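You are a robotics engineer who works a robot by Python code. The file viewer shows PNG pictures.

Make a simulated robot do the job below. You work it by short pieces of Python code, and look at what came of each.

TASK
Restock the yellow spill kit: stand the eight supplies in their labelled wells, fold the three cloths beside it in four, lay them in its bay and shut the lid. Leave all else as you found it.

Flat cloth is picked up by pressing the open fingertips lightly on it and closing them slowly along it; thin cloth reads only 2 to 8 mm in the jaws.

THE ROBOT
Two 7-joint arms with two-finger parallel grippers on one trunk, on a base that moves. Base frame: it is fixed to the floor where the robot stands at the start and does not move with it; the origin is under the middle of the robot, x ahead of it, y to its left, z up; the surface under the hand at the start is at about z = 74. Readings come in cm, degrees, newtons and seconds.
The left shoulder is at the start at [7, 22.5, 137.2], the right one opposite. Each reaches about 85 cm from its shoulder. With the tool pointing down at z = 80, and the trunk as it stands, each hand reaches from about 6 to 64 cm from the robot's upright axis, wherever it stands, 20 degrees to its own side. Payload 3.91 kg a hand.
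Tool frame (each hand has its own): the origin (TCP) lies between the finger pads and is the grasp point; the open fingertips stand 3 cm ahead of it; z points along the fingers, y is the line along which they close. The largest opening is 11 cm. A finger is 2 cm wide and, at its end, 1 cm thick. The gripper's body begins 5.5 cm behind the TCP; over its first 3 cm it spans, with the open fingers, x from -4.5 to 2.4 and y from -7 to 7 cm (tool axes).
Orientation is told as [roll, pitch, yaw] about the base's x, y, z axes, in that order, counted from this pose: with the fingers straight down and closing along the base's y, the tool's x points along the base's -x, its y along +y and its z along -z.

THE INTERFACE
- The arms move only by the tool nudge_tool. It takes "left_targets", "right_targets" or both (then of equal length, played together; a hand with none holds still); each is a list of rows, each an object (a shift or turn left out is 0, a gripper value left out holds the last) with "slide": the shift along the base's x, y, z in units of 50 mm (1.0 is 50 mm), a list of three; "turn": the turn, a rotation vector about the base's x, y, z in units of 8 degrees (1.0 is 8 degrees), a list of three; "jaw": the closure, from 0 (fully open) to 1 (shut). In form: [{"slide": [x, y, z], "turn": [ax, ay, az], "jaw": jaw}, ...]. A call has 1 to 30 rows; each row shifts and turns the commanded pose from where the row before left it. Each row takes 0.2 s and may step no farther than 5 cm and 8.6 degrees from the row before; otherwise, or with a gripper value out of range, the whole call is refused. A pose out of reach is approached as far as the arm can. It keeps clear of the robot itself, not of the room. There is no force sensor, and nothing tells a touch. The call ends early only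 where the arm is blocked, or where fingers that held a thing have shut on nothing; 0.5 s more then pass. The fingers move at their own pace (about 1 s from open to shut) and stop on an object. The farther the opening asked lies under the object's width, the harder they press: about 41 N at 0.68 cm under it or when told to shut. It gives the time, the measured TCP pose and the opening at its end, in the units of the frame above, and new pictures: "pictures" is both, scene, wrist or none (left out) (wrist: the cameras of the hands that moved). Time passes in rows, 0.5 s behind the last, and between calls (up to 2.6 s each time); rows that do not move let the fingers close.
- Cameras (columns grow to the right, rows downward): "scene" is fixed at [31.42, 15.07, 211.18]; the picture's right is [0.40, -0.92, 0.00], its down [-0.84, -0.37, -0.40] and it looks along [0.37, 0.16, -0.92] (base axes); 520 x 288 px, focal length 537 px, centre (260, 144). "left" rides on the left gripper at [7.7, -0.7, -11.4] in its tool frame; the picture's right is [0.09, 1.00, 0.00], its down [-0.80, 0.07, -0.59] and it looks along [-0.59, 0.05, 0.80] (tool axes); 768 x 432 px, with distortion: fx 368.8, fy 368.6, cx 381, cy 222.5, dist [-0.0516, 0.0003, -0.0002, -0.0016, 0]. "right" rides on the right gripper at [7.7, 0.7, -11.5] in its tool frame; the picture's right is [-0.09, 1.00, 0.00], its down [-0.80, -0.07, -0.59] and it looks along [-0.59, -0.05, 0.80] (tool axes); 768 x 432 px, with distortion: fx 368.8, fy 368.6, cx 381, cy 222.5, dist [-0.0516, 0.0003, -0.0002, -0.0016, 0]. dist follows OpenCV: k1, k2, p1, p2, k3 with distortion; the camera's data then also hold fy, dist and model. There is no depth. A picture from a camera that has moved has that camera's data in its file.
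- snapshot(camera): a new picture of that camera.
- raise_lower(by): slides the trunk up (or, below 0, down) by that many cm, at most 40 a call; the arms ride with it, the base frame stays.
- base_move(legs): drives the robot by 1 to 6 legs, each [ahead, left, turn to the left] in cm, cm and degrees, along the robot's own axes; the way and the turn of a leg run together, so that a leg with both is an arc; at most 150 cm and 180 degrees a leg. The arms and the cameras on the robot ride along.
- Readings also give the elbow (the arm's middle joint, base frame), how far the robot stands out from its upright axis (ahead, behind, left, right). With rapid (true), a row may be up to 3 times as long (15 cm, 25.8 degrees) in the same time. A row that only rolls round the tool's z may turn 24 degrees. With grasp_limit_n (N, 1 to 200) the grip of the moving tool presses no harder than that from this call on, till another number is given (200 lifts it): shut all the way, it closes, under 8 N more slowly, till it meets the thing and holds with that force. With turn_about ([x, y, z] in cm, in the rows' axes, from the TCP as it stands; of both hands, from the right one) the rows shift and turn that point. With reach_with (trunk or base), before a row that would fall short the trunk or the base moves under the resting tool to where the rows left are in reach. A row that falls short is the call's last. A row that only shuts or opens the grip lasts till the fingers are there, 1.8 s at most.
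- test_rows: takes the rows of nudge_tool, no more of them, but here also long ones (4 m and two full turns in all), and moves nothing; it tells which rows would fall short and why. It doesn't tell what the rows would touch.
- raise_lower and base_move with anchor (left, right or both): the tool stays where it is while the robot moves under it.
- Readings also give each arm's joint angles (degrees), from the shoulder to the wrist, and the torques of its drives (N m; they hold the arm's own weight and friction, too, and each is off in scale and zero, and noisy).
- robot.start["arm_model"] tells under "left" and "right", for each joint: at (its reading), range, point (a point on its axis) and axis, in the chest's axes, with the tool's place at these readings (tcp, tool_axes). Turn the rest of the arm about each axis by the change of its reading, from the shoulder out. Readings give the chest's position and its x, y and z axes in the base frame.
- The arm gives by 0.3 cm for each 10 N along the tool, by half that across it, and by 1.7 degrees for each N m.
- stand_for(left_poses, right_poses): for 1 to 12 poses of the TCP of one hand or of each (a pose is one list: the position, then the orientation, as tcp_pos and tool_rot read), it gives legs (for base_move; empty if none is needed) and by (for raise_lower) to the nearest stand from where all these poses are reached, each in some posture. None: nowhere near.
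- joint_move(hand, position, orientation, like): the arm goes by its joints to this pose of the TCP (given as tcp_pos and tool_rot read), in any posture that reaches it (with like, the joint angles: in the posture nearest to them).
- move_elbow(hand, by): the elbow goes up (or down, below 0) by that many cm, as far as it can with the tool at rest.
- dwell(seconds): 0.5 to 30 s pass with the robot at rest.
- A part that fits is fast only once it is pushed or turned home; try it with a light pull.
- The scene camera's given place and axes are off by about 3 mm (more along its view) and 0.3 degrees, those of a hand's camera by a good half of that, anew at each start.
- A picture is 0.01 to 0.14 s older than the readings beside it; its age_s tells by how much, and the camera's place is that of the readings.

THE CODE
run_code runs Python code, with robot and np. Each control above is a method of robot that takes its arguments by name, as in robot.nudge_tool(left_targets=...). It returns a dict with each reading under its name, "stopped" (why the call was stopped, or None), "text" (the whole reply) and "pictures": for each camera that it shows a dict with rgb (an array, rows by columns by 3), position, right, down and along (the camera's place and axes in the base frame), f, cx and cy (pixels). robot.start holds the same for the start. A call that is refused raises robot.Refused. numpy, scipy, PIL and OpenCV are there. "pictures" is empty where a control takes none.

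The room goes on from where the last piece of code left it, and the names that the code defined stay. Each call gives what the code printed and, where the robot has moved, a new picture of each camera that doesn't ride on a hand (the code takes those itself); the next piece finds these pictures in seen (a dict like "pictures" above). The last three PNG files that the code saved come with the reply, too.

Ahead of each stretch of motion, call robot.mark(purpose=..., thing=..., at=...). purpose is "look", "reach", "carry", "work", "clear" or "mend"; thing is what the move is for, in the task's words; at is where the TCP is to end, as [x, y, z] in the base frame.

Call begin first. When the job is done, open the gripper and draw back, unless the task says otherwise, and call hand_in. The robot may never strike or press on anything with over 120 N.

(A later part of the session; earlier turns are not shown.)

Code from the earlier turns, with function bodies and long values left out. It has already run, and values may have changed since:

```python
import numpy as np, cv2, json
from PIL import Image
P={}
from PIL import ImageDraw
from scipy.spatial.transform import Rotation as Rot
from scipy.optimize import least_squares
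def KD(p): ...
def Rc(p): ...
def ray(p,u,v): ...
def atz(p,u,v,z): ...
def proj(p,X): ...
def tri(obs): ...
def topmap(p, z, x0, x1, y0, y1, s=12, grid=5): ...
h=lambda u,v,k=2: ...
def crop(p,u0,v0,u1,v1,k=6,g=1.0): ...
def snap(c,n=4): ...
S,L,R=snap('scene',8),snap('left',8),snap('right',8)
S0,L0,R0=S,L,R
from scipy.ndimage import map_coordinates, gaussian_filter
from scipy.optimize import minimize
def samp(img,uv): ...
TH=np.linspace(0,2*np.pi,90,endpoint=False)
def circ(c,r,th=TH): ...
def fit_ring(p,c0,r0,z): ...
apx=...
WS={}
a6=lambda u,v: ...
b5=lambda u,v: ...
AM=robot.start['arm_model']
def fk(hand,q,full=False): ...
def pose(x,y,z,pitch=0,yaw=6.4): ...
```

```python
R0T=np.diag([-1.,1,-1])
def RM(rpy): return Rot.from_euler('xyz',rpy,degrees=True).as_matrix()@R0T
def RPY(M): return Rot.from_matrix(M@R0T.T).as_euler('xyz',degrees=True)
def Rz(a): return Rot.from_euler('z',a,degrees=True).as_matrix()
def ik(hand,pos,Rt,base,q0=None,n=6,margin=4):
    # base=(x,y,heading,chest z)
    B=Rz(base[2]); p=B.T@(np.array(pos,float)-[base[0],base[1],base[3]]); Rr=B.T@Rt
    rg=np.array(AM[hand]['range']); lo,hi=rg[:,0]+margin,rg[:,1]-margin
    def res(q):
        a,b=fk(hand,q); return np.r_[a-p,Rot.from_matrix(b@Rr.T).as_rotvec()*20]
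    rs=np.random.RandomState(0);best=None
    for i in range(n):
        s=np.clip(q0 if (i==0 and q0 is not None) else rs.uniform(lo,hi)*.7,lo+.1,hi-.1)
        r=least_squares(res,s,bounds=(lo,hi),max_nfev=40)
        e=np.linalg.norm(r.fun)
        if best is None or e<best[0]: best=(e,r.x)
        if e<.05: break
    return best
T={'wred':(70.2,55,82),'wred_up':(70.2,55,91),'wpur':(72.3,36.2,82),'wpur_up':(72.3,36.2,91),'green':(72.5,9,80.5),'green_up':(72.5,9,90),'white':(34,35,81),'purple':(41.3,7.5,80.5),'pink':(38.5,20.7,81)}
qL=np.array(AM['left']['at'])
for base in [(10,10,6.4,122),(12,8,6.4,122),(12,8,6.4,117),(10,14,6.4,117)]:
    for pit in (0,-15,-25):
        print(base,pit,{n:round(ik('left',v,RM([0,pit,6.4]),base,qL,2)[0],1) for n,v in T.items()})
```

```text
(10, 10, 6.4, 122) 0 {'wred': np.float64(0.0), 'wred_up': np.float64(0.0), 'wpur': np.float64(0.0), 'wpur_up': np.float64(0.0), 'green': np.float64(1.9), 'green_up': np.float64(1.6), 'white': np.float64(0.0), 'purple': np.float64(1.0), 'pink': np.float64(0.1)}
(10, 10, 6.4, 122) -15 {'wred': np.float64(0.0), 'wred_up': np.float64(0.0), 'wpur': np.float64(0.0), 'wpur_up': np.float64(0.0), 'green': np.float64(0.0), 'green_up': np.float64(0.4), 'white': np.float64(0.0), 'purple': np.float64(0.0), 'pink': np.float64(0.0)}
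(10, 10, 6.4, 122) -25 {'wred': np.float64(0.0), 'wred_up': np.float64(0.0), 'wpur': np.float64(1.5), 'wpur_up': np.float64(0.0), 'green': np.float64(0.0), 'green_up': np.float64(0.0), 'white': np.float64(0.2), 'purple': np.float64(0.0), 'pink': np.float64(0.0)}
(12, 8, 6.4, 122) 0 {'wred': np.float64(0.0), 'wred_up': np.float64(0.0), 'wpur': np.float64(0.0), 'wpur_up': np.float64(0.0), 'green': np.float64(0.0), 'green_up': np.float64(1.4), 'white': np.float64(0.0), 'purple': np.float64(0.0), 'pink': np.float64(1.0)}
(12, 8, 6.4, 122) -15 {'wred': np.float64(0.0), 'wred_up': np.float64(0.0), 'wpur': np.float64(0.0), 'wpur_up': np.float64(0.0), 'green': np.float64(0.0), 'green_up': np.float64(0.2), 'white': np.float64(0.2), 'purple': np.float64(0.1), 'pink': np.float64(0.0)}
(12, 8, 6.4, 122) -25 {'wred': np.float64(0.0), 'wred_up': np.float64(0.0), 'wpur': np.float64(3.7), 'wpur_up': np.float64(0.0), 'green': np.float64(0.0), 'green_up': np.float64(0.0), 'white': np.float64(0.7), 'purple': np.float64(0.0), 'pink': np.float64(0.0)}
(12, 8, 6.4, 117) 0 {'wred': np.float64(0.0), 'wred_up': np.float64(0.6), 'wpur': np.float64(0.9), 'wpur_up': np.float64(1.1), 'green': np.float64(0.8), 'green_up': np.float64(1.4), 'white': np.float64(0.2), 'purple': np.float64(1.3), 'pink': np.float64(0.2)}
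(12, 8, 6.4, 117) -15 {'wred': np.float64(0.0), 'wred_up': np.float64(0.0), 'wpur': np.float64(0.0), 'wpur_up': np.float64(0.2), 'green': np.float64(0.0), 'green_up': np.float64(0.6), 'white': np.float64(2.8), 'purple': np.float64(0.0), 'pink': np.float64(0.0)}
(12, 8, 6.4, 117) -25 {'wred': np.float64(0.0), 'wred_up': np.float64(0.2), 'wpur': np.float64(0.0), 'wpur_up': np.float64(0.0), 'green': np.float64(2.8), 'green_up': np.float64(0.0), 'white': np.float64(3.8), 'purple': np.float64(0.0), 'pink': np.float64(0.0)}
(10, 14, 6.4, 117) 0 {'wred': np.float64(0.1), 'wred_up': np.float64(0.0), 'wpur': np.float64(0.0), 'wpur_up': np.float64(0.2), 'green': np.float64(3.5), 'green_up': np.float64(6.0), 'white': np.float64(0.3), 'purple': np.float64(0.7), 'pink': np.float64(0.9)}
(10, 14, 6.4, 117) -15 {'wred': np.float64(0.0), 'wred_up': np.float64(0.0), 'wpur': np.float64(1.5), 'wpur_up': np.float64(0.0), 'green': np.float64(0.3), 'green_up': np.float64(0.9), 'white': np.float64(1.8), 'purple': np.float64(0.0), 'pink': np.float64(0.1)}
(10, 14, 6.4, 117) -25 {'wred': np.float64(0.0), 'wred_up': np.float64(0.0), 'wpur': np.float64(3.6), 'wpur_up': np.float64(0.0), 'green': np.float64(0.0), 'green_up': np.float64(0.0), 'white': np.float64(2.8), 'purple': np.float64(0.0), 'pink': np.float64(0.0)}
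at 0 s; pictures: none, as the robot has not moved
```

```python
ST={}
def upd(r,show=True):
    global ST
    ST=r
    if show:
        print('t',r['time'],'stopped',r['stopped'])
        for hd in('left','right'): print(' ',hd,r[hd+'_tcp_pos'],r[hd+'_tool_rot'],'open',r[hd+'_opening'],'q',r[hd+'_joint angles'],'elb',r[hd+'_elbow'])
    return r
robot.mark(purpose='reach',thing='supplies',at=[43,50,108])
r=upd(robot.base_move(legs=[[11.5,7.5,6.3]]))
print(r['text'])
L1,R1=snap('left'),snap('right')
def view(p,name,k=2,g=0.8):
    a=(255*(p['rgb']/255.)**g).astype(np.uint8)
    Image.fromarray(a).resize((a.shape[1]*k,a.shape[0]*k),Image.BICUBIC).save(name)
view(L1,'a.png');view(R1,'b.png')
```

```text
t 2.0 stopped None
  left [43.04, 49.58, 107.93] [-0.2, 0.1, 6.2] open 11.02 q [-22.8, 112.5, 5.2, 122.3, -63.0, 7.6, 129.7] elb [18.9, 59.4, 147.1]
  right [48.54, 9.64, 101.56] [-0.1, 0.1, 6.2] open 11.02 q [1.9, 0.8, -34.9, 114.0, 4.0, -115.1, 31.3] elb [22.9, -12.5, 107.2]
time: 2.0
left_tcp_pos: [43.04, 49.58, 107.93]
left_tool_rot: [-0.2, 0.1, 6.2]
left_opening: 11.02
left_joint angles: [-22.8, 112.5, 5.2, 122.3, -63.0, 7.6, 129.7]
left_joint torques: [8.82, 9.75, 4.22, -1.96, -0.16, -0.04, -0.07]
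left_elbow: [18.9, 59.4, 147.1]
right_tcp_pos: [48.54, 9.64, 101.56]
right_tool_rot: [-0.1, 0.1, 6.2]
right_opening: 11.02
right_joint angles: [1.9, 0.8, -34.9, 114.0, 4.0, -115.1, 31.3]
right_joint torques: [6.96, -3.64, 0.65, 7.41, 0.1, 0.04, 0.09]
right_elbow: [22.9, -12.5, 107.2]
trunk travel left (down, up): [-86.7, 7.3]
robot x, y, heading: [10.97, 7.95, 6.1]
stands out: [43.0, 26.0, 58.0, 29.0]
chest position: [11.45, 8.46, 137.17]
chest axes: [[0.9942, 0.1077, -0.0036], [-0.1077, 0.9942, -0.0025], [0.0033, 0.0029, 1.0]]
at 2 s; pictures: scene, a.png, b.png
```

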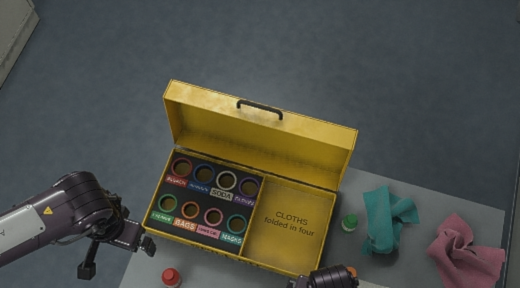

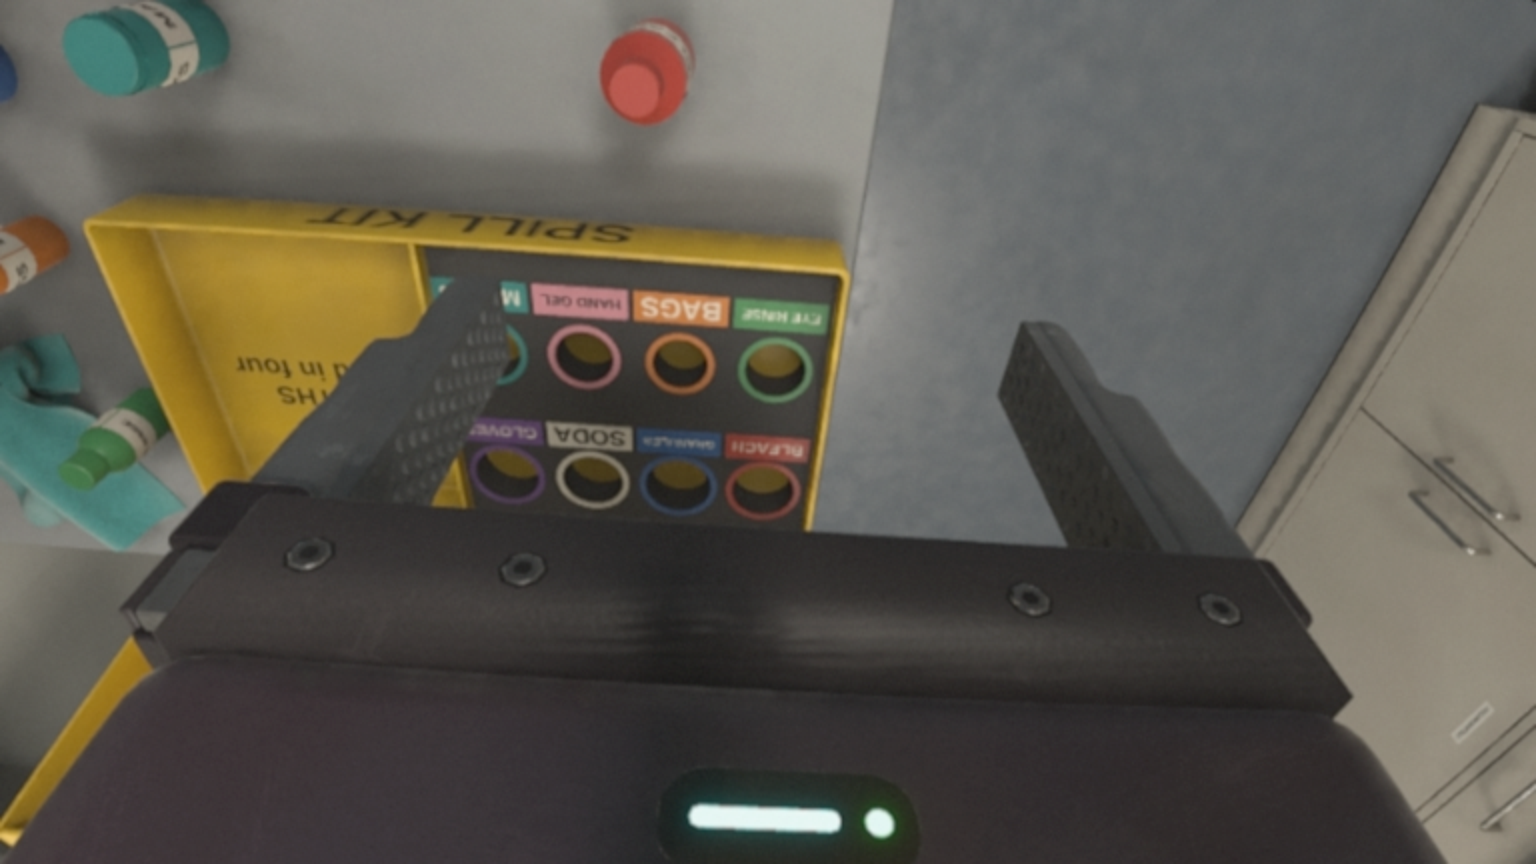

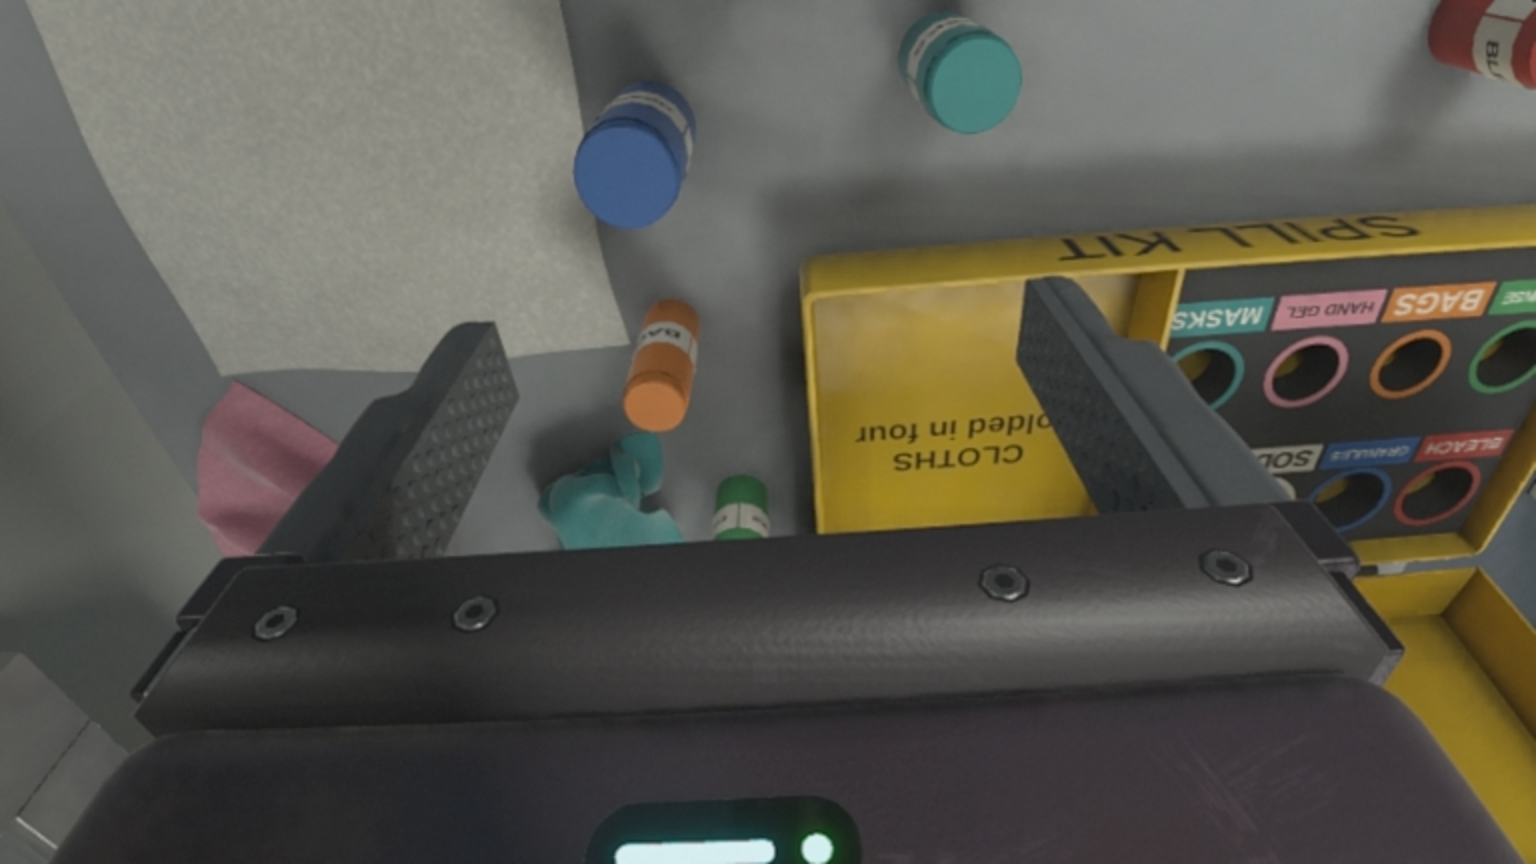

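```python
S1=snap('scene',8)
def fit_disc(p,c0,r0,z,fixr=False):
    img=gaussian_filter(p['rgb'].astype(float),(.6,.6,0))
    dist=np.linalg.norm(np.array([c0[0],c0[1],z])-p['position']); e=1.3*dist/p['f']
    def f(x):
        c=[x[0],x[1],z]; rr=r0 if fixr else x[2]
        i=samp(img,proj(p,circ(c,rr-e))); o=samp(img,proj(p,circ(c,rr+e)))
        return -np.mean(np.sqrt(np.linalg.norm(i-o,axis=1)+1))
    x0=np.array([c0[0],c0[1],r0])
    best=min((minimize(f,x0+[dx,dy,0],method='Nelder-Mead',options=dict(initial_simplex=x0+[dx,dy,0]+np.r_[np.zeros((1,3)),np.eye(3)*.1],xatol=.005,fatol=.002)) for dx,dy in[(0,0),(.2,0),(-.2,0),(0,.2),(0,-.2)]),key=lambda r:r.fun)
    return best.x,-best.fun
VIEWS={'L0':L0,'L1':L1,'R0':R0,'R1':R1,'S':S1}
OBS=[]
vis={'L0':['green','orange','pink','teal'],'L1':['green','orange','pink','red','blue','white','purple'],'R0':['white','blue','pink'],'R1':['pink','orange','red'],'S':list(WS)}
for v,ns in vis.items():
    for n in ns:
        x,s=fit_ring(VIEWS[v],WS[n][:2],WS[n][2],77.1); OBS.append((v,'w'+n,proj(VIEWS[v],[x[0],x[1],77.1])[0])); print(v,n,x,round(s))
caps={'red':[('L0',863,264),('L1',635,91)],'teal':[('L0',389,266),('L1',100,53),('R0',1211,298),('R1',973,85)],'blue':[('L0',157,318),('R0',920,394),('R1',628,180)],
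'purple':[('L0',171,170),('R0',1004,214)],'pink':[('L0',409,130),('R0',1328,133)],'orange':[('L0',222,468),('R1',655,407)],'white':[('L0',707,55)]}
zc={'red':83,'teal':81.4,'blue':82.3,'purple':81.6,'pink':82,'orange':82.7,'white':81.5}
rc={'red':1.1,'teal':1.8,'blue':2.05,'purple':1.95,'pink':1.15,'orange':1.5,'white':1.9}
for n,l in caps.items():
    for v,u,w in l:
        p=VIEWS[v]; x,s=fit_disc(p,atz(p,*h(u,w),zc[n]),rc[n],zc[n]); print(n,v,x,round(s,1)); OBS.append((v,n,proj(p,[x[0],x[1],zc[n]])[0]))
OBS.append(('L1','green',np.array(h(77,477)))); OBS.append(('S','green',np.array([330+177.5/8-.5,160+464.5/8-.5]))); OBS.append(('S','orange',np.array([330+160.5/8-.5,160+905.5/8-.5])))
# finger check
def toolpts(r,hd,pts): return np.array(r[hd+'_tcp_pos'])+np.array(pts)@RM(r[hd+'_tool_rot']).T
for hd,p in(('left',L1),('right',R1)):
    print(hd,(proj(p,toolpts(ST,hd,[[1,-5.5,3],[-1,-5.5,3],[1,5.5,3],[-1,5.5,3]]))+.5)*2-.5)
```

```text
L0 green [59.62 53.64  2.23] 57
L0 orange [60.35 47.4   2.03] 91
L0 pink [61.08 41.16  2.13] 87
L0 teal [61.79 34.91  2.33] 38
L1 green [59.63 53.65  2.24] 56
L1 orange [60.37 47.4   2.04] 85
L1 pink [61.09 41.16  2.13] 85
L1 red [69.99 54.86  2.53] 42
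L1 blue [70.67 48.6   2.65] 22
L1 white [71.42 42.35  2.43] 66
L1 purple [72.18 36.08  2.5 ] 18
R0 white [71.84 42.58  2.46] 92
R0 blue [71.12 48.91  2.64] 32
R0 pink [61.41 41.4   2.15] 94
R1 pink [61.25 41.28  2.15] 90
R1 orange [60.54 47.61  2.06] 88
R1 red [70.26 55.14  2.55] 43
S red [70.32 54.99  2.53] 27
S blue [71.   48.71  2.66] 22
S white [71.72 42.49  2.43] 62
S purple [72.42 36.3   2.5 ] 18
S green [59.96 53.83  2.24] 40
S orange [60.66 47.58  2.04] 62
S pink [61.36 41.32  2.13] 66
S teal [62.07 35.09  2.32] 36
red L0 [43.05 43.62  1.13] 7.3
red L1 [42.99 43.56  1.12] 6.7
teal L0 [46.25 17.78  1.81] 6.4
teal L1 [46.17 17.65  1.8 ] 6.5
teal R0 [46.44 18.23  1.79] 7.2
teal R1 [46.15 17.98  1.8 ] 6.5
blue L0 [49.9   3.86  2.12] 8.9
blue R0 [50.16  4.23  2.1 ] 6.3
blue R1 [49.85  3.86  2.11] 6.5
purple L0 [41.45  7.38  1.98] 6.8
purple R0 [41.55  7.7   2.  ] 5.9
pink L0 [38.67 20.37  1.19] 9.1
pink R0 [38.72 20.88  1.19] 7.7
orange L0 [60.34  4.49  1.32] 7.7
orange R1 [60.83  4.41  1.48] 7.8
white L0 [34.11 34.91  1.92] 11.1
left [[ 505.06  281.99]
 [ 515.18  364.12]
 [1015.69  323.01]
 [ 991.45  399.58]]
right [[ 510.71  320.41]
 [ 535.17  397.29]
 [1021.32  279.02]
 [1011.39  361.22]]
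at 2 s; pictures: none, as the robot has not moved
```

```python
def corr(p,c):
    # c: translation(3, camera axes), rotation(3, deg, camera axes)
    q=dict(p); M=Rc(p); q['position']=np.array(p['position'])+M.T@c[:3]
    M2=Rot.from_rotvec(np.radians(c[3:])).as_matrix()@M
    q['right'],q['down'],q['along']=M2; return q
names=sorted(set(o[1] for o in OBS))
X0=[]
for n in names:
    ob=[(VIEWS[v],*uv) for v,m,uv in OBS if m==n]
    X0.append(tri(ob)[0] if len(ob)>1 else atz(*ob[0],81.5))
X0=np.array(X0)
fing={'L':(L1,'left',[(500,279),(1022,323),(998,395)],[[1,-1,3],[1,1,3],[-1,1,3]]),'R':(R1,'right',[(496,322),(519,397),(1026,280),(1017,358)],[[1,-1,3],[-1,-1,3],[1,1,3],[-1,1,3]])}
STf=ST
def res(x):
    C={'L':x[0:6],'R':x[6:12],'S':x[12:18]}; X=x[19:].reshape(-1,3); V={k:corr(p,C[k[0]]) for k,p in VIEWS.items()}
    o=[]
    for v,n,uv in OBS:
        w=.25 if n[0]=='w' and n!='white' else .5
        if n in('green','orange'): w=1.
        o+=list((proj(V[v],X[names.index(n)])[0]-uv)/w)
    for k,(p,hd,uvs,pts) in fing.items():
        pts=np.array(pts,float)*[1,x[18],1]
        o+=list(((proj(corr(p,C[k]),toolpts(STf,hd,pts))-np.array([h(*a) for a in uvs]))/1.5).ravel())
    o+=list(x[0:3]/.15)+list(x[3:6]/.17)+list(x[6:9]/.15)+list(x[9:12]/.17)+list(x[12:15]/[.3,.3,.6])+list(x[15:18]/.3)
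    zs=np.array([X[i,2] for i,n in enumerate(names) if n[0]=='w' and n!='white']); o+=list((zs-zs.mean())/.03)
    o.append((X[names.index('white'),2]-81.5)/1)
    return np.array(o)
sol=least_squares(res,np.r_[np.zeros(18),5.6,X0.ravel()],loss='soft_l1')
x=sol.x; CAL={'left':x[0:6],'right':x[6:12],'scene':x[12:18]}; print(CAL,x[18],np.sqrt(np.mean(sol.fun**2)))
POS={n:x[19:].reshape(-1,3)[i] for i,n in enumerate(names)}
for n in names: print(n,POS[n])
def csnap(c,n=4): return corr(snap(c,n),CAL[c])
L0c,L1c,R0c,R1c,Sc=corr(L0,CAL['left']),corr(L1,CAL['left']),corr(R0,CAL['right']),corr(R1,CAL['right']),corr(S1,CAL['scene'])
print('table z',tri([(L0c,*h(92,27)),(R0c,*h(808,62))]),tri([(L0c,*h(259,405)),(R0c,*h(862,484)),(R1c,*h(628,344))]))
print('rim',tri([(L1c,*h(88,225)),(R1c,*h(808,296)),(Sc,*a6(1100,1255))]),tri([(L1c,*h(846,275)),(Sc,*a6(78,935))]))
print('lid',tri([(L1c,*h(3,838)),(Sc,*a6(1335,482))]),'lid back top',[atz(Sc,*a6(1368,362),z) for z in(94,96,98,100)])
def drawc(p,cs,name,k=2):
    a=(255*(p['rgb']/255.)**.8).astype(np.uint8); im=Image.fromarray(a).resize((a.shape[1]*k,a.shape[0]*k),Image.BICUBIC); d=ImageDraw.Draw(im)
    for c,r_ in cs:
        for u,v in (proj(p,circ(c,r_))+.5)*k-.5: d.point((u,v),fill=(255,255,0))
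    im.save(name)
rb={'red':1.95,'teal':1.75,'blue':2.05,'purple':1.95,'pink':1.55,'orange':1.45,'white':1.85,'green':1.65}
drawc(L0c,[([*POS[n][:2],74],rb[n]) for n in rb]+[(POS[n],rc.get(n,1)) for n in rb],'a.png')
drawc(R0c,[([*POS[n][:2],74],rb[n]) for n in rb]+[(POS[n],rc.get(n,1)) for n in rb],'b.png')
```

```text
{'left': array([-0.02,  0.08, -0.24,  0.08,  0.03,  0.04]), 'right': array([ 0.11, -0.01,  0.1 , -0.02, -0.05,  0.03]), 'scene': array([ 0.02,  0.03, -0.43,  0.06,  0.  ,  0.17])} 5.703392118801283 0.36265967975558494
blue [49.65  4.17 83.02]
green [73.37  8.68 83.  ]
orange [60.36  4.63 83.28]
pink [38.54 20.48 82.63]
purple [41.31  7.6  82.23]
red [42.93 43.54 83.49]
teal [46.05 17.91 82.05]
wblue [70.68 48.54 77.39]
wgreen [59.6  53.59 77.39]
white [34.13 34.85 81.5 ]
worange [60.33 47.35 77.39]
wpink [61.06 41.1  77.39]
wpurple [72.16 36.05 77.4 ]
wred [69.95 54.81 77.39]
wteal [61.77 34.86 77.39]
wwhite [71.41 42.3  77.39]
table z (array([35.78, -0.21, 74.39]), [array([-0.1, -0.5]), array([0. , 0.6])]) (array([61.55,  2.01, 74.61]), [array([0. , 2.1]), array([-0.2, -1. ]), array([ 0. , -1.5])])
rim (array([56.51, 11.98, 79.05]), [array([-0.5, -1.2]), array([-0.8,  0.7]), array([-0.3, -0.5])]) (array([51.47, 56.09, 79.02]), [array([-0.4, -0.4]), array([-0.2, -0.2])])
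lid (array([ 81.62,  14.96, 102.53]), [array([-2. , -1.8]), array([-0.5, -1.1])]) lid back top [array([90.8 , 15.31, 94.  ]), array([89.78, 15.3 , 96.  ]), array([88.77, 15.29, 98.  ]), array([ 87.76,  15.29, 100.  ])]
at 2 s; pictures: a.png, b.png
```

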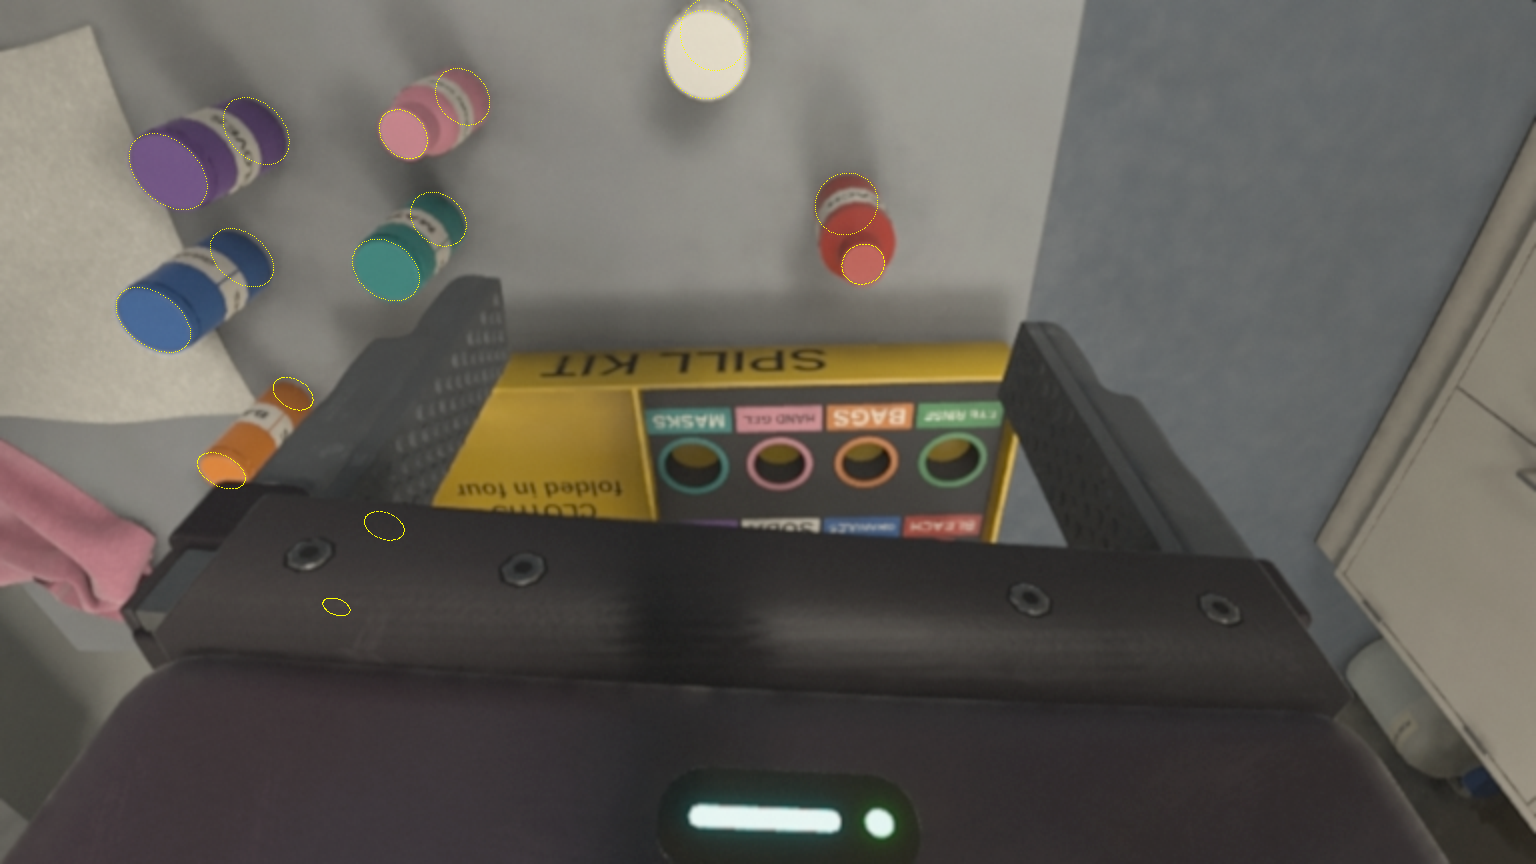

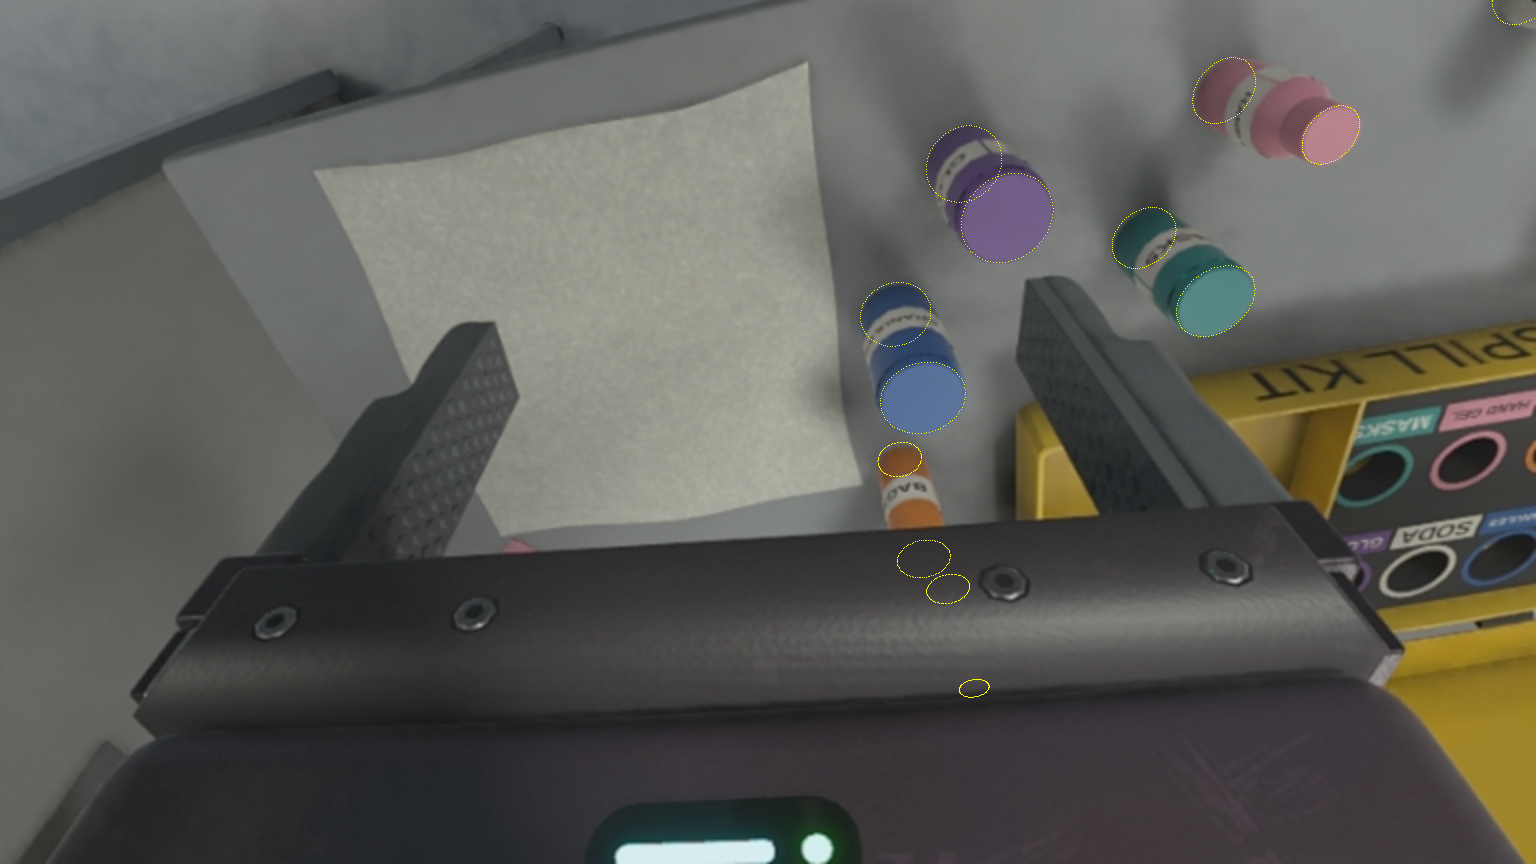

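```python
from scipy.spatial.transform import Slerp
YAW=6.5
def cur(hd): return np.array(ST[hd+'_tcp_pos'],float),RM(ST[hd+'_tool_rot'])
def J(w): return float(np.clip(1-w/11.02,0,1))
def W(p=None,r=None,w=None,v=4.5,b=0): return dict(p=p,r=r,w=w,v=v,b=b)
def dense(hd,wps,start=None,M=40):
    p0,R0_=start if start is not None else cur(hd)
    Ps=[p0];Rs=[R0_]
    for w in wps:
        Ps.append(Ps[-1] if w['p'] is None else np.array(w['p'],float))
        Rs.append(Rs[-1] if w['r'] is None else (RM(w['r']) if np.ndim(w['r'])==1 else np.array(w['r'])))
    Ps=np.array(Ps);n=len(wps); u=np.linspace(0,n,n*M+1)
    X=np.stack([np.interp(u,np.arange(n+1),Ps[:,k]) for k in range(3)],1)
    for i in range(1,n):
        b=wps[i-1]['b']; l0=np.linalg.norm(Ps[i]-Ps[i-1]); l1=np.linalg.norm(Ps[i+1]-Ps[i])
        if b>0 and l0>1e-3 and l1>1e-3:
            f0=min(b/l0,.5);f1=min(b/l1,.5); A=Ps[i]+(Ps[i-1]-Ps[i])*f0;B=Ps[i]+(Ps[i+1]-Ps[i])*f1
            m=(u>=i-f0)&(u<=i+f1); t=np.interp(u[m],[i-f0,i,i+f1],[0,.5,1])[:,None]
            X[m]=(1-t)**2*A+2*t*(1-t)*Ps[i]+t*t*B
    return u,X,Slerp(np.arange(n+1),Rot.from_matrix(Rs))
def plan(left=None,right=None,start={},acc=1.8,wmax=7.8):
    H={k:v for k,v in(('left',left),('right',right)) if v}
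    D={k:dense(k,v,start.get(k)) for k,v in H.items()}
    u=next(iter(D.values()))[0]; seg=np.minimum((u[:-1]+1e-9).astype(int),int(round(u[-1]))-1)
    dt=np.zeros(len(u)-1);dl=np.zeros(len(u)-1)
    for k,(_,X,sl) in D.items():
        l=np.linalg.norm(np.diff(X,axis=0),axis=1); Q=sl(u); a=np.degrees((Q[1:]*Q[:-1].inv()).magnitude())
        v=np.array([w['v'] for w in H[k]])[seg]
        dt=np.maximum(dt,np.maximum(l/v,a/wmax)); dl=np.maximum(dl,np.maximum(l,a*.5))
    dl+=1e-6;dt+=1e-6; vm=dl/dt; vm[dl<1e-5]=10
    v=np.r_[.3,np.minimum(vm[1:],vm[:-1]),.3]
    for i in range(1,len(v)): v[i]=min(v[i],np.sqrt(v[i-1]**2+2*acc*dl[i-1]))
    for i in range(len(v)-2,-1,-1): v[i]=min(v[i],np.sqrt(v[i+1]**2+2*acc*dl[i]))
    t=np.r_[0,np.cumsum(np.maximum(dt,2*dl/(v[1:]+v[:-1])))]
    N=max(1,int(np.ceil(t[-1]))); us=np.interp(np.linspace(0,t[-1],N+1),t,u); out={}
    for k,(_,X,sl) in D.items():
        Xs=np.stack([np.interp(us,u,X[:,j]) for j in range(3)],1);Q=sl(np.clip(us,0,u[-1])); rows=[]
        for i in range(N):
            row={'slide':[float(a) for a in (Xs[i+1]-Xs[i])/5],'turn':[float(a) for a in np.degrees((Q[i+1]*Q[i].inv()).as_rotvec())/8]}
            s=min(int(us[i]+1e-6),len(H[k])-1); ws=[w['w'] for w in H[k][:s+1] if w['w'] is not None]
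            if ws: row['jaw']=J(ws[-1])
            rows.append(row)
        out[k+'_targets']=rows
    return out
def run(pl,show=True,**kw):
    N=len(next(iter(pl.values())))
    for i in range(0,N,30):
        r=upd(robot.nudge_tool(**{k:v[i:i+30] for k,v in pl.items()},**kw),show and i+30>=N)
        if r['stopped']: print('STOPPED',r['stopped']); break
    return r
def test(pl):
    N=len(next(iter(pl.values())))
    if N>30:
        g=int(np.ceil(N/30)); q={}
        for k,rows in pl.items():
            q[k]=[]
            for i in range(0,N,g):
                Rr=Rot.identity()
                for r_ in rows[i:i+g]: Rr=Rot.from_rotvec(np.radians(np.array(r_.get('turn',[0,0,0]))*8))*Rr
                q[k].append({'slide':[float(a) for a in np.sum([r_.get('slide',[0,0,0]) for r_ in rows[i:i+g]],0)],'turn':[float(a) for a in np.degrees(Rr.as_rotvec())/8]})
        pl=q
    t=robot.test_rows(**pl)['text']; print(N,'rows:',t); return t
G=[0,-15,YAW]
pl=plan(left=[W([*POS['red'][:2],107],G,6.5)],right=[W([57,-16,104],[0,-20,YAW])])
test(pl)
```

```text
9 rows: right hand would fall short: row 3, 4, 5, 6, 7, 8, 9 (row 3: the arm would meet the robot's body; short by 2.8 cm and 2.0 degrees; another posture of the arm reaches the last pose; with reach_with the robot looks for a place from which the rows are in reach)
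at 2 s; pictures: scene
```

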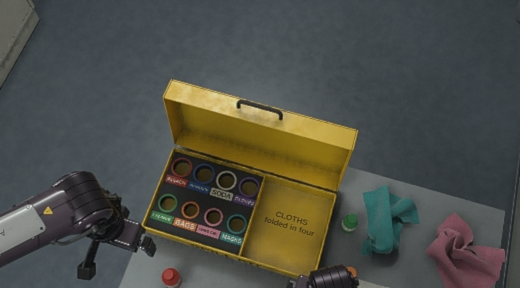

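```python
_A={hd:(np.array([np.array(a)/np.linalg.norm(a) for a in AM[hd]['axis']]),np.array(AM[hd]['point']),np.array(AM[hd]['at']),np.array(AM[hd]['tcp']),np.array(AM[hd]['tool_axes']).T,np.array(AM[hd]['range'])) for hd in AM}
def fk2(hd,q):
    A,Pt,at,tcp,Ta,rg=_A[hd]; Rm=np.eye(3);t=np.zeros(3);pts=np.zeros((7,3));ax=np.zeros((7,3))
    for i in range(7):
        pts[i]=Rm@Pt[i]+t;ax[i]=Rm@A[i]
        Ri=cv2.Rodrigues(A[i]*np.radians(q[i]-at[i]))[0]; t=t+Rm@(Pt[i]-Ri@Pt[i]);Rm=Rm@Ri
    return Rm@tcp+t,Rm@Ta,pts,ax
def chest(): return np.array(ST['chest position']),np.array(ST['chest axes']).T
def ik2(hd,pos,Rt,q0,ch=None,ez=None,it=60,margin=3):
    c,B=ch if ch is not None else chest(); p=B.T@(np.array(pos,float)-c);Rr=B.T@Rt; rg=_A[hd][5];lo,hi=rg[:,0]+margin,rg[:,1]-margin
    q=np.clip(np.array(q0,float),lo,hi)
    for k in range(it):
        a,b,pts,ax=fk2(hd,q); e=np.r_[p-a,20*Rot.from_matrix(Rr@b.T).as_rotvec()]
        Jm=np.r_[np.cross(ax,a-pts).T,20*ax.T]
        if ez is not None and k<it-10:
            je=np.cross(ax,pts[3]-pts)[:,2]*(np.arange(7)<3); Jm=np.r_[Jm,[je*.3]]; e2=np.r_[e,.3*(ez-pts[3,2])]
        else: e2=e
        if np.linalg.norm(e2)<.02: break
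        free=np.ones(7)
        for _ in range(3):
            Jf=Jm*free; dq=np.degrees(Jf.T@np.linalg.solve(Jf@Jf.T+1.*np.eye(len(e2)),e2))
            bad=((q<=lo+1e-6)&(dq<0))|((q>=hi-1e-6)&(dq>0))
            if not bad.any(): break
            free[bad]=0
        dq*=min(1,15/max(1e-9,np.abs(dq).max())); q=np.clip(q+dq,lo,hi)
    a,b,pts,ax=fk2(hd,q); e=np.r_[p-a,20*Rot.from_matrix(Rr@b.T).as_rotvec()]
    return np.linalg.norm(e),q,pts@B.T+c
qR=np.array(ST['right_joint angles'])
for ez in(-28,-22,-15,-8,0,6):
    e,q,pts=ik2('right',[57,-16,104],RM([0,-20,YAW]),qR,ez=ez); print(ez,round(e,2),q,pts[3])
c,B=chest(); ch2=(c-[0,0,15],B)
for ez in(-22,-15,-8,0,6):
    e,q,pts=ik2('right',[50,-22,77.3],RM([0,0,YAW]),qR,ch=ch2,ez=ez); print(ez,round(e,2),q,pts[3])
test(plan(right=[W([60,6,104],[0,-20,YAW],b=10),W([62,-16,104])]))
```

```text
-28 0.0 [  -1.67   22.12  -12.84  121.35   74.53 -105.72  -53.48] [ 22.76 -24.16 109.2 ]
-22 0.0 [   0.07   25.81  -16.15  120.5    81.   -107.7   -55.78] [ 23.76 -25.74 109.95]
-15 0.01 [   0.08   25.83  -16.16  120.52   81.   -107.7   -55.76] [ 23.76 -25.75 109.96]
-8 0.0 [  -0.03   25.6   -15.95  120.55   80.65 -107.58  -55.67] [ 23.7  -25.65 109.91]
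0 0.0 [   0.06   25.79  -16.13  120.51   80.97 -107.69  -55.77] [ 23.76 -25.73 109.95]
6 0.02 [  -0.12   25.47  -15.82  120.62   80.37 -107.5   -55.55] [ 23.66 -25.6  109.88]
-22 0.0 [  -8.35   21.11   -7.72  105.02   81.   -109.78  -69.45] [ 19.5  -24.18  94.13]
-15 0.0 [  -8.35   21.11   -7.72  105.02   81.   -109.78  -69.45] [ 19.5  -24.19  94.13]
-8 0.0 [  -8.36   21.08   -7.69  105.03   80.94 -109.76  -69.42] [ 19.49 -24.17  94.13]
0 0.0 [  -8.4    21.     -7.61  105.07   80.78 -109.7   -69.35] [ 19.47 -24.14  94.11]
6 0.01 [  -8.44   20.91   -7.51  105.12   80.58 -109.63  -69.25] [ 19.44 -24.1   94.1 ]
10 rows: right hand would fall short: row 7, 8, 9, 10 (row 7: the arm would meet the robot's body; short by 4.2 cm and 0.0 degrees; another posture of the arm reaches the last pose; with reach_with the robot looks for a place from which the rows are in reach)
at 2 s; pictures: scene
```

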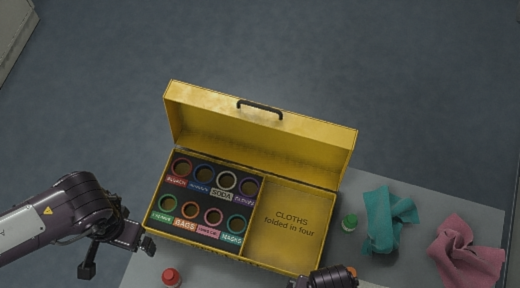

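```python
def families(hd,pos,rpy,ch,n=60):
    rs=np.random.RandomState(1);rg=_A[hd][5];out=[]
    for i in range(n):
        e,q,pts=ik2(hd,pos,RM(rpy),rs.uniform(rg[:,0],rg[:,1]),ch=ch,it=40)
        if e<.1: out.append(np.r_[pts[3],q])
    out=np.array(sorted(out,key=lambda a:a[2])); last=None
    for o in out:
        if last is None or np.abs(o-last).max()>22: print('   ',o.round(0)); last=o
for nm,hd,pos,rpy,ch in[('R park 137','right',[57,-16,104],[0,-20,YAW],(c,B)),('R near corner','right',[40,-24,77.3],[0,0,YAW],ch2),('R far corner','right',[63,-22,77.3],[0,0,YAW],ch2),('R pink far','right',[80,-20,78],[0,-25,YAW],ch2),
   ('L red','left',[43,43.5,82],G,ch2),('L purple','left',[41,7.6,82],G,ch2),('L green','left',[73,9,82],G,ch2),('L wred','left',[70,55,82],G,ch2)]:
    print(nm); families(hd,pos,rpy,ch)
```

```text
R park 137
    [ 19. -16. 107.  -8.   4.   3. 125.  35. -99. -35.]
    [ 20.  -6. 108.  -4. -15.  23. 126. -24. -98.  -4.]
    [  21.  -21.  108.   -5.   15.   -7.  123.   61. -103.  -48.]
    [ 20.  -5. 108.  -2. -18.  26. 125. -32. -99.   0.]
    [  23.  -25.  109.   -1.   23.  -14.  121.   77. -106.  -54.]
    [ 30. -39. 125.  22.  65. -28. 121. -81. -35. 124.]
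    [ 31. -41. 131.  44.  73. -56. 122. -71. -29. 128.]
    [ 32. -41. 134.  69.  75. -84. 123. -65. -26. 130.]
    [  35.  -40.  141.  115.   69. -137.  124.  -52.  -20.  137.]
    [ 36. -38. 145. -53. 118.  27. 124. -44. -17. 140.]
    [ 40. -29. 154. -43. 144.   4. 126. -20. -12. 153.]
R near corner
    [  8. -17.  95. -29.   4.  10. 122.  62. -99. -69.]
    [  9.  -5.  95. -24. -20.  35. 126. -12. -95. -28.]
    [ 15. -39. 107. -34.  54.  11. 120. -81. -39. 102.]
    [ 22. -43. 117. -34.  80.  -4. 123. -59. -27. 112.]
    [ 25. -43. 120.  25.  88. -69. 123. -52. -24. 116.]
    [ 26. -43. 120.  54.  88. -98. 123. -51. -23. 116.]
    [  26.  -43.  121.   99.   87. -144.  124.  -50.  -23.  117.]
    [ 29. -42. 123. -58.  99.   9. 124. -44. -21. 120.]
    [ 49.  -5. 124.  96. -12. 142. 124.  43. -20. 169.]
    [ 44. -29. 132. -62. 143. -13. 126.  -5. -13. 142.]
R far corner
    [ 28. -15.  93.  10.   3.  17.  88.   3. -98. -20.]
    [  29.  -17.   94.   13.    8.    4.   84.   46. -100.  -52.]
    [  32.  -13.   94.   19.    0.   35.   79.  -66. -102.   32.]
    [  32.  -19.   95.   19.   13.   -6.   75.   80. -105.  -79.]
    [ 37. -34. 108.  42.  50. -50.  74. -81. -27. 101.]
    [ 39. -35. 113.  58.  55. -77.  77. -72. -14. 108.]
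    [  41.  -35.  116.   72.   55. -100.   80.  -64.   -5.  114.]
    [  48.   -2.  117.   82.  -20.  114.   80.   62.   -3. -151.]
    [  44.  -33.  122.   94.   48. -135.   83.  -49.    7.  126.]
    [  49.   -5.  122.   93.  -13.  133.   83.   48.    8. -162.]
    [  44.  -32.  123.   97.   47. -140.   84.  -46.    9.  128.]
    [  50.   -7.  125.   98.   -8.  143.   85.   39.   12. -169.]
R pink far
    [ 37. -15.  97.  28.   5.  17.  62. -11. -66.  -8.]
    [ 37. -20.  98.  29.  17.   5.  58. -34. -60.  23.]
    [ 39.  -9.  99.  35.  -6.  30.  60.  24. -64. -51.]
    [ 37. -21.  99.  30.  19.   2.  58. -37. -58.  29.]
    [ 40.  -7. 100.  40. -10.  37.  58.  34. -60. -66.]
    [ 38. -24. 100.  33.  25.  -8.  56. -44. -51.  43.]
    [ 40. -28. 105.  42.  36. -36.  54. -50. -35.  67.]
    [ 42. -30. 109.  53.  41. -60.  54. -49. -22.  82.]
    [  46.   -4.  109.   63.  -16.   82.   54.   50.  -32. -112.]
    [ 42. -30. 110.  57.  42. -68.  55. -47. -19.  87.]
    [  48.   -5.  113.   74.  -14.  103.   54.   48.  -20. -128.]
    [  50.   -8.  118.   85.   -8.  129.   57.   39.   -5. -148.]
    [  47.  -27.  119.   87.   37. -133.   60.  -27.    4.  125.]
    [  50.  -10.  121.   90.   -2.  144.   59.   32.    1. -161.]
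L red
    [  9.  32.  93. -17.   3.   3. 123.  67. -94. -68.]
    [ 10.  21.  94. -16. -20.  30. 127. -19. -90. -16.]
    [ 10.  54. 103. -16.  50.   5. 122. -81. -45. 105.]
    [ 15.  61. 117.  14.  81. -44. 125. -56. -31. 118.]
    [ 16.  61. 119.  44.  84. -75. 125. -52. -30. 120.]
    [  17.   61.  120.   72.   83. -106.  125.  -50.  -29.  122.]
    [  19.   61.  123.  108.   79. -144.  125.  -44.  -27.  125.]
    [ 23.  60. 126. -57. 110.  16. 126. -36. -24. 130.]
    [ 34.  51. 135. -53. 143.  -5. 127.  -9. -19. 147.]
L purple
    [  13.   27.   93.   -8.   -6.  -36.  110.  -79. -109.  111.]
    [ 18.  36.  93.   3.  13. -57. 116. -22. -99.  80.]
    [  27.   39.   95.   24.   16.  -87.  114.   51. -102.   37.]
    [  31.   38.   97.   33.   13.  -98.  111.   74. -107.   25.]
    [  45.   32.  115.   78.   -0. -111.  109.  -80.  -32. -158.]
    [  44.   23.  129.  108.  -19. -131.  114.  -50.  -13. -142.]
L green
    [ 36.  24. 101.  39. -16. -30.  51.   6. -80.  28.]
    [ 37.  26. 102.  41. -13. -31.  50. -17. -79.  50.]
    [ 39.  27. 104.  49. -11. -36.  43. -42. -73.  77.]
    [ 43.  27. 111.  65. -11. -63.  30. -63. -46. 109.]
    [  44.   25.  116.   78.  -15. -106.   29.  -63.   -6.  137.]
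    [  44.   23.  121.   90.  -20. -144.   42.  -44.   22.  169.]
L wred
    [ 33.  38.  99.  34.   8.  20.  62.  -5. -82. -17.]
    [ 33.  41.  99.  34.  13.  19.  59. -30. -80.   7.]
    [ 39.  34. 103.  48.  -1.  31.  50.  56. -69. -81.]
    [ 33.  47. 104.  42.  27.  -2.  47. -63. -62.  49.]
    [ 34.  50. 108.  50.  35. -29.  44. -68. -42.  66.]
    [ 35.  52. 114.  67.  42. -74.  47. -63. -12.  88.]
    [  45.   34.  114.   75.   -6.   93.   46.   65.  -17. -127.]
    [ 36.  53. 115.  72.  43. -85.  48. -60.  -6.  93.]
    [  45.   34.  115.   77.   -5.   97.   46.   64.  -14. -129.]
    [ 36.  53. 115.  73.  43. -87.  49. -60.  -5.  94.]
    [  45.   35.  118.   84.   -3.  115.   50.   57.   -0. -141.]
    [  38.   52.  121.   90.   40. -128.   55.  -43.   15.  116.]
    [  45.   37.  122.   92.    1.  134.   54.   46.   12. -155.]
    [  38.   51.  122.   93.   38. -136.   57.  -38.   18.  122.]
at 2 s; pictures: none, as the robot has not moved
```

```python
def famB(hd,pos,rpy,ch,seeds=((45,45,-55,90,-75,-25,110),(80,30,-110,90,-55,-10,130),(70,0,-100,70,-60,-15,140))):
    best=(-99,None,None); rg=_A[hd][5]
    for s in seeds:
        for ez in(-16,-10,-5,0):
            e,q,pts=ik2(hd,pos,RM(rpy),s,ch=ch,ez=ez,it=35,margin=0)
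            if e<.1 and q[5]>-65 and q[4]<0:
                m=min((q-rg[:,0]).min(),(rg[:,1]-q).min())
                if m>best[0]: best=(m,q,pts[3])
    return best
for dz in(11,15):
    ch=(c-[0,0,dz],B); print('down',dz)
    for n,yaws in dict(red=[6.5],white=[6.5,-20],purple=[-30,-55],pink=[-20,-45],blue=[-30,-50],orange=[-20,-40],green=[-10,-30],wred=[6.5],wpurple=[6.5],wteal=[6.5]).items():
        for y in yaws:
            o=[famB('left',[*POS[n][:2],z],[0,-15,y],ch,seeds=((45,45,-55,90,-75,-25,110),(75,5,-100,70,-60,-15,140))) for z in(82,93)]
            print(' ',n,y,[round(a[0]) for a in o],None if o[0][1] is None else o[0][1].round(0))
```

```text
down 11
  red 6.5 [25, 11] [ -6.  72. -26. 119. -53. -36. 107.]
  white 6.5 [10, -99] [-40.  50.  -4. 134. -47. -59.  89.]
  white -20 [12, -99] [-42.  49.   2. 132. -54. -48.  65.]
  purple -30 [21, 6] [  72.   11. -112.  109.  -63.  -38.  147.]
  purple -55 [28, 19] [  71.   16. -111.  110.  -56.  -33.  114.]
  pink -20 [19, 3] [ 44.  45. -88. 125. -65. -54. 126.]
  pink -45 [19, 4] [ 38.  50. -80. 125. -60. -47.  92.]
  blue -30 [24, 16] [  82.    1. -118.   94.  -54.  -22.  144.]
  blue -50 [27, 20] [  82.    4. -118.   94.  -49.  -18.  120.]
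  orange -20 [23, 18] [  71.    1. -101.   69.  -61.  -24.  128.]
  orange -40 [26, 22] [  71.    3. -100.   70.  -58.  -19.  106.]
  green -10 [12, 14] [ 54. -11. -45.  31. -45. -56.  67.]
  green -30 [13, 17] [ 54. -10. -41.  30. -47. -53.  46.]
  wred 6.5 [30, 25] [  80.   38. -117.   48.  -44.   11.  109.]
  wpurple 6.5 [32, 21] [  81.   24. -115.   57.  -49.   -1.  128.]
  wteal 6.5 [32, 18] [  79.   41. -110.   88.  -52.  -18.  134.]
down 15
  red 6.5 [20, 8] [-11.  72. -12. 124. -64. -35. 113.]
  white 6.5 [5, -99] [-33.  54.  -2. 139. -70. -57. 113.]
  white -20 [5, -99] [-39.  50.   8. 139. -69. -47.  80.]
  purple -30 [15, 3] [  82.    8. -113.  115.  -65.  -32.  157.]
  purple -55 [27, 11] [  81.   14. -113.  116.  -57.  -27.  124.]
  pink -20 [13, -99] [  66.   41. -103.  131.  -70.  -46.  146.]
  pink -45 [13, 0] [ 62.  49. -99. 131. -62. -39. 109.]
  blue -30 [22, 7] [  81.    4. -109.   98.  -62.  -24.  144.]
  blue -50 [26, 12] [  81.    8. -109.   98.  -58.  -19.  120.]
  orange -20 [23, 9] [  81.    0. -107.   75.  -61.  -16.  138.]
  orange -40 [26, 13] [  81.    3. -107.   76.  -58.  -11.  116.]
  green -10 [14, 13] [ 54.  -9. -41.  38. -52. -62.  72.]
  green -30 [15, 16] [ 69.  -8. -74.  30. -64. -25.  79.]
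  wred 6.5 [28, 16] [  78.   43. -100.   51.  -56.    2.  100.]
  wpurple 6.5 [26, 13] [  80.   29. -102.   61.  -58.   -8.  123.]
  wteal 6.5 [26, 10] [  92.   40. -121.   93.  -51.  -12.  142.]
at 2 s; pictures: none, as the robot has not moved
```

```python
m,q,el=famB('right',[58,-18,104],[0,-15,YAW],(c,B)); print(m,q,el)
robot.mark(purpose='clear',thing='supplies',at=[58,-18,104])
upd(robot.joint_move(hand='right',position=[58,-18,104],orientation=[0,-15,YAW],like=[float(a) for a in q]))
R2=csnap('right'); view(R2,'a.png')
robot.mark(purpose='reach',thing='bleach',at=[43,49.6,98])
upd(robot.raise_lower(by=-10))
R3=csnap('right'); view(R3,'b.png')
px,py=POS['red'][:2]
def toolz(rpy): return RM(rpy)[:,2]
tgt=np.array([px,py,82.2])
pl=plan(left=[W(tgt+[-1,0,8],G,6.5,b=4),W(tgt,v=3),W(tgt+[0,0,7],b=5),W([*POS['wred'][:2],90],b=4),W([*POS['wred'][:2],82.6])]);test(pl)
```

```text
20.41447098174239 [  93.77   73.24 -109.8   117.44  -63.59  -16.43  130.55] [ 33.94 -40.34 137.21]
t 6.2 stopped None
  left [42.99, 49.4, 108.0] [-0.1, 0.1, 6.2] open 11.02 q [-22.7, 112.3, 5.0, 122.1, -62.9, 7.5, 129.4] elb [18.8, 59.4, 147.1]
  right [57.96, -17.95, 104.01] [0.0, -15.2, 6.4] open 11.02 q [88.3, 74.2, -103.5, 118.1, -65.0, -17.7, 130.3] elb [33.4, -40.6, 136.5]
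t 8.0 stopped None
  left [42.95, 49.37, 98.07] [-0.1, 0.1, 6.2] open 11.02 q [-22.4, 112.5, 4.9, 122.2, -63.0, 7.8, 129.5] elb [18.8, 59.4, 137.1]
  right [57.95, -17.99, 94.07] [0.0, -15.1, 6.4] open 11.02 q [89.6, 74.0, -104.6, 118.0, -65.2, -17.2, 130.5] elb [33.5, -40.6, 126.5]
17 rows: left hand would fall short: row 14, 15, 16, 17 (row 14: joint 1, 2 at its end (1 is at the shoulder); short by 2.6 cm and 0.0 degrees; another posture of the arm reaches the last pose; with reach_with the robot looks for a place from which the rows are in reach)
at 8 s; pictures: scene, a.png, b.png
```

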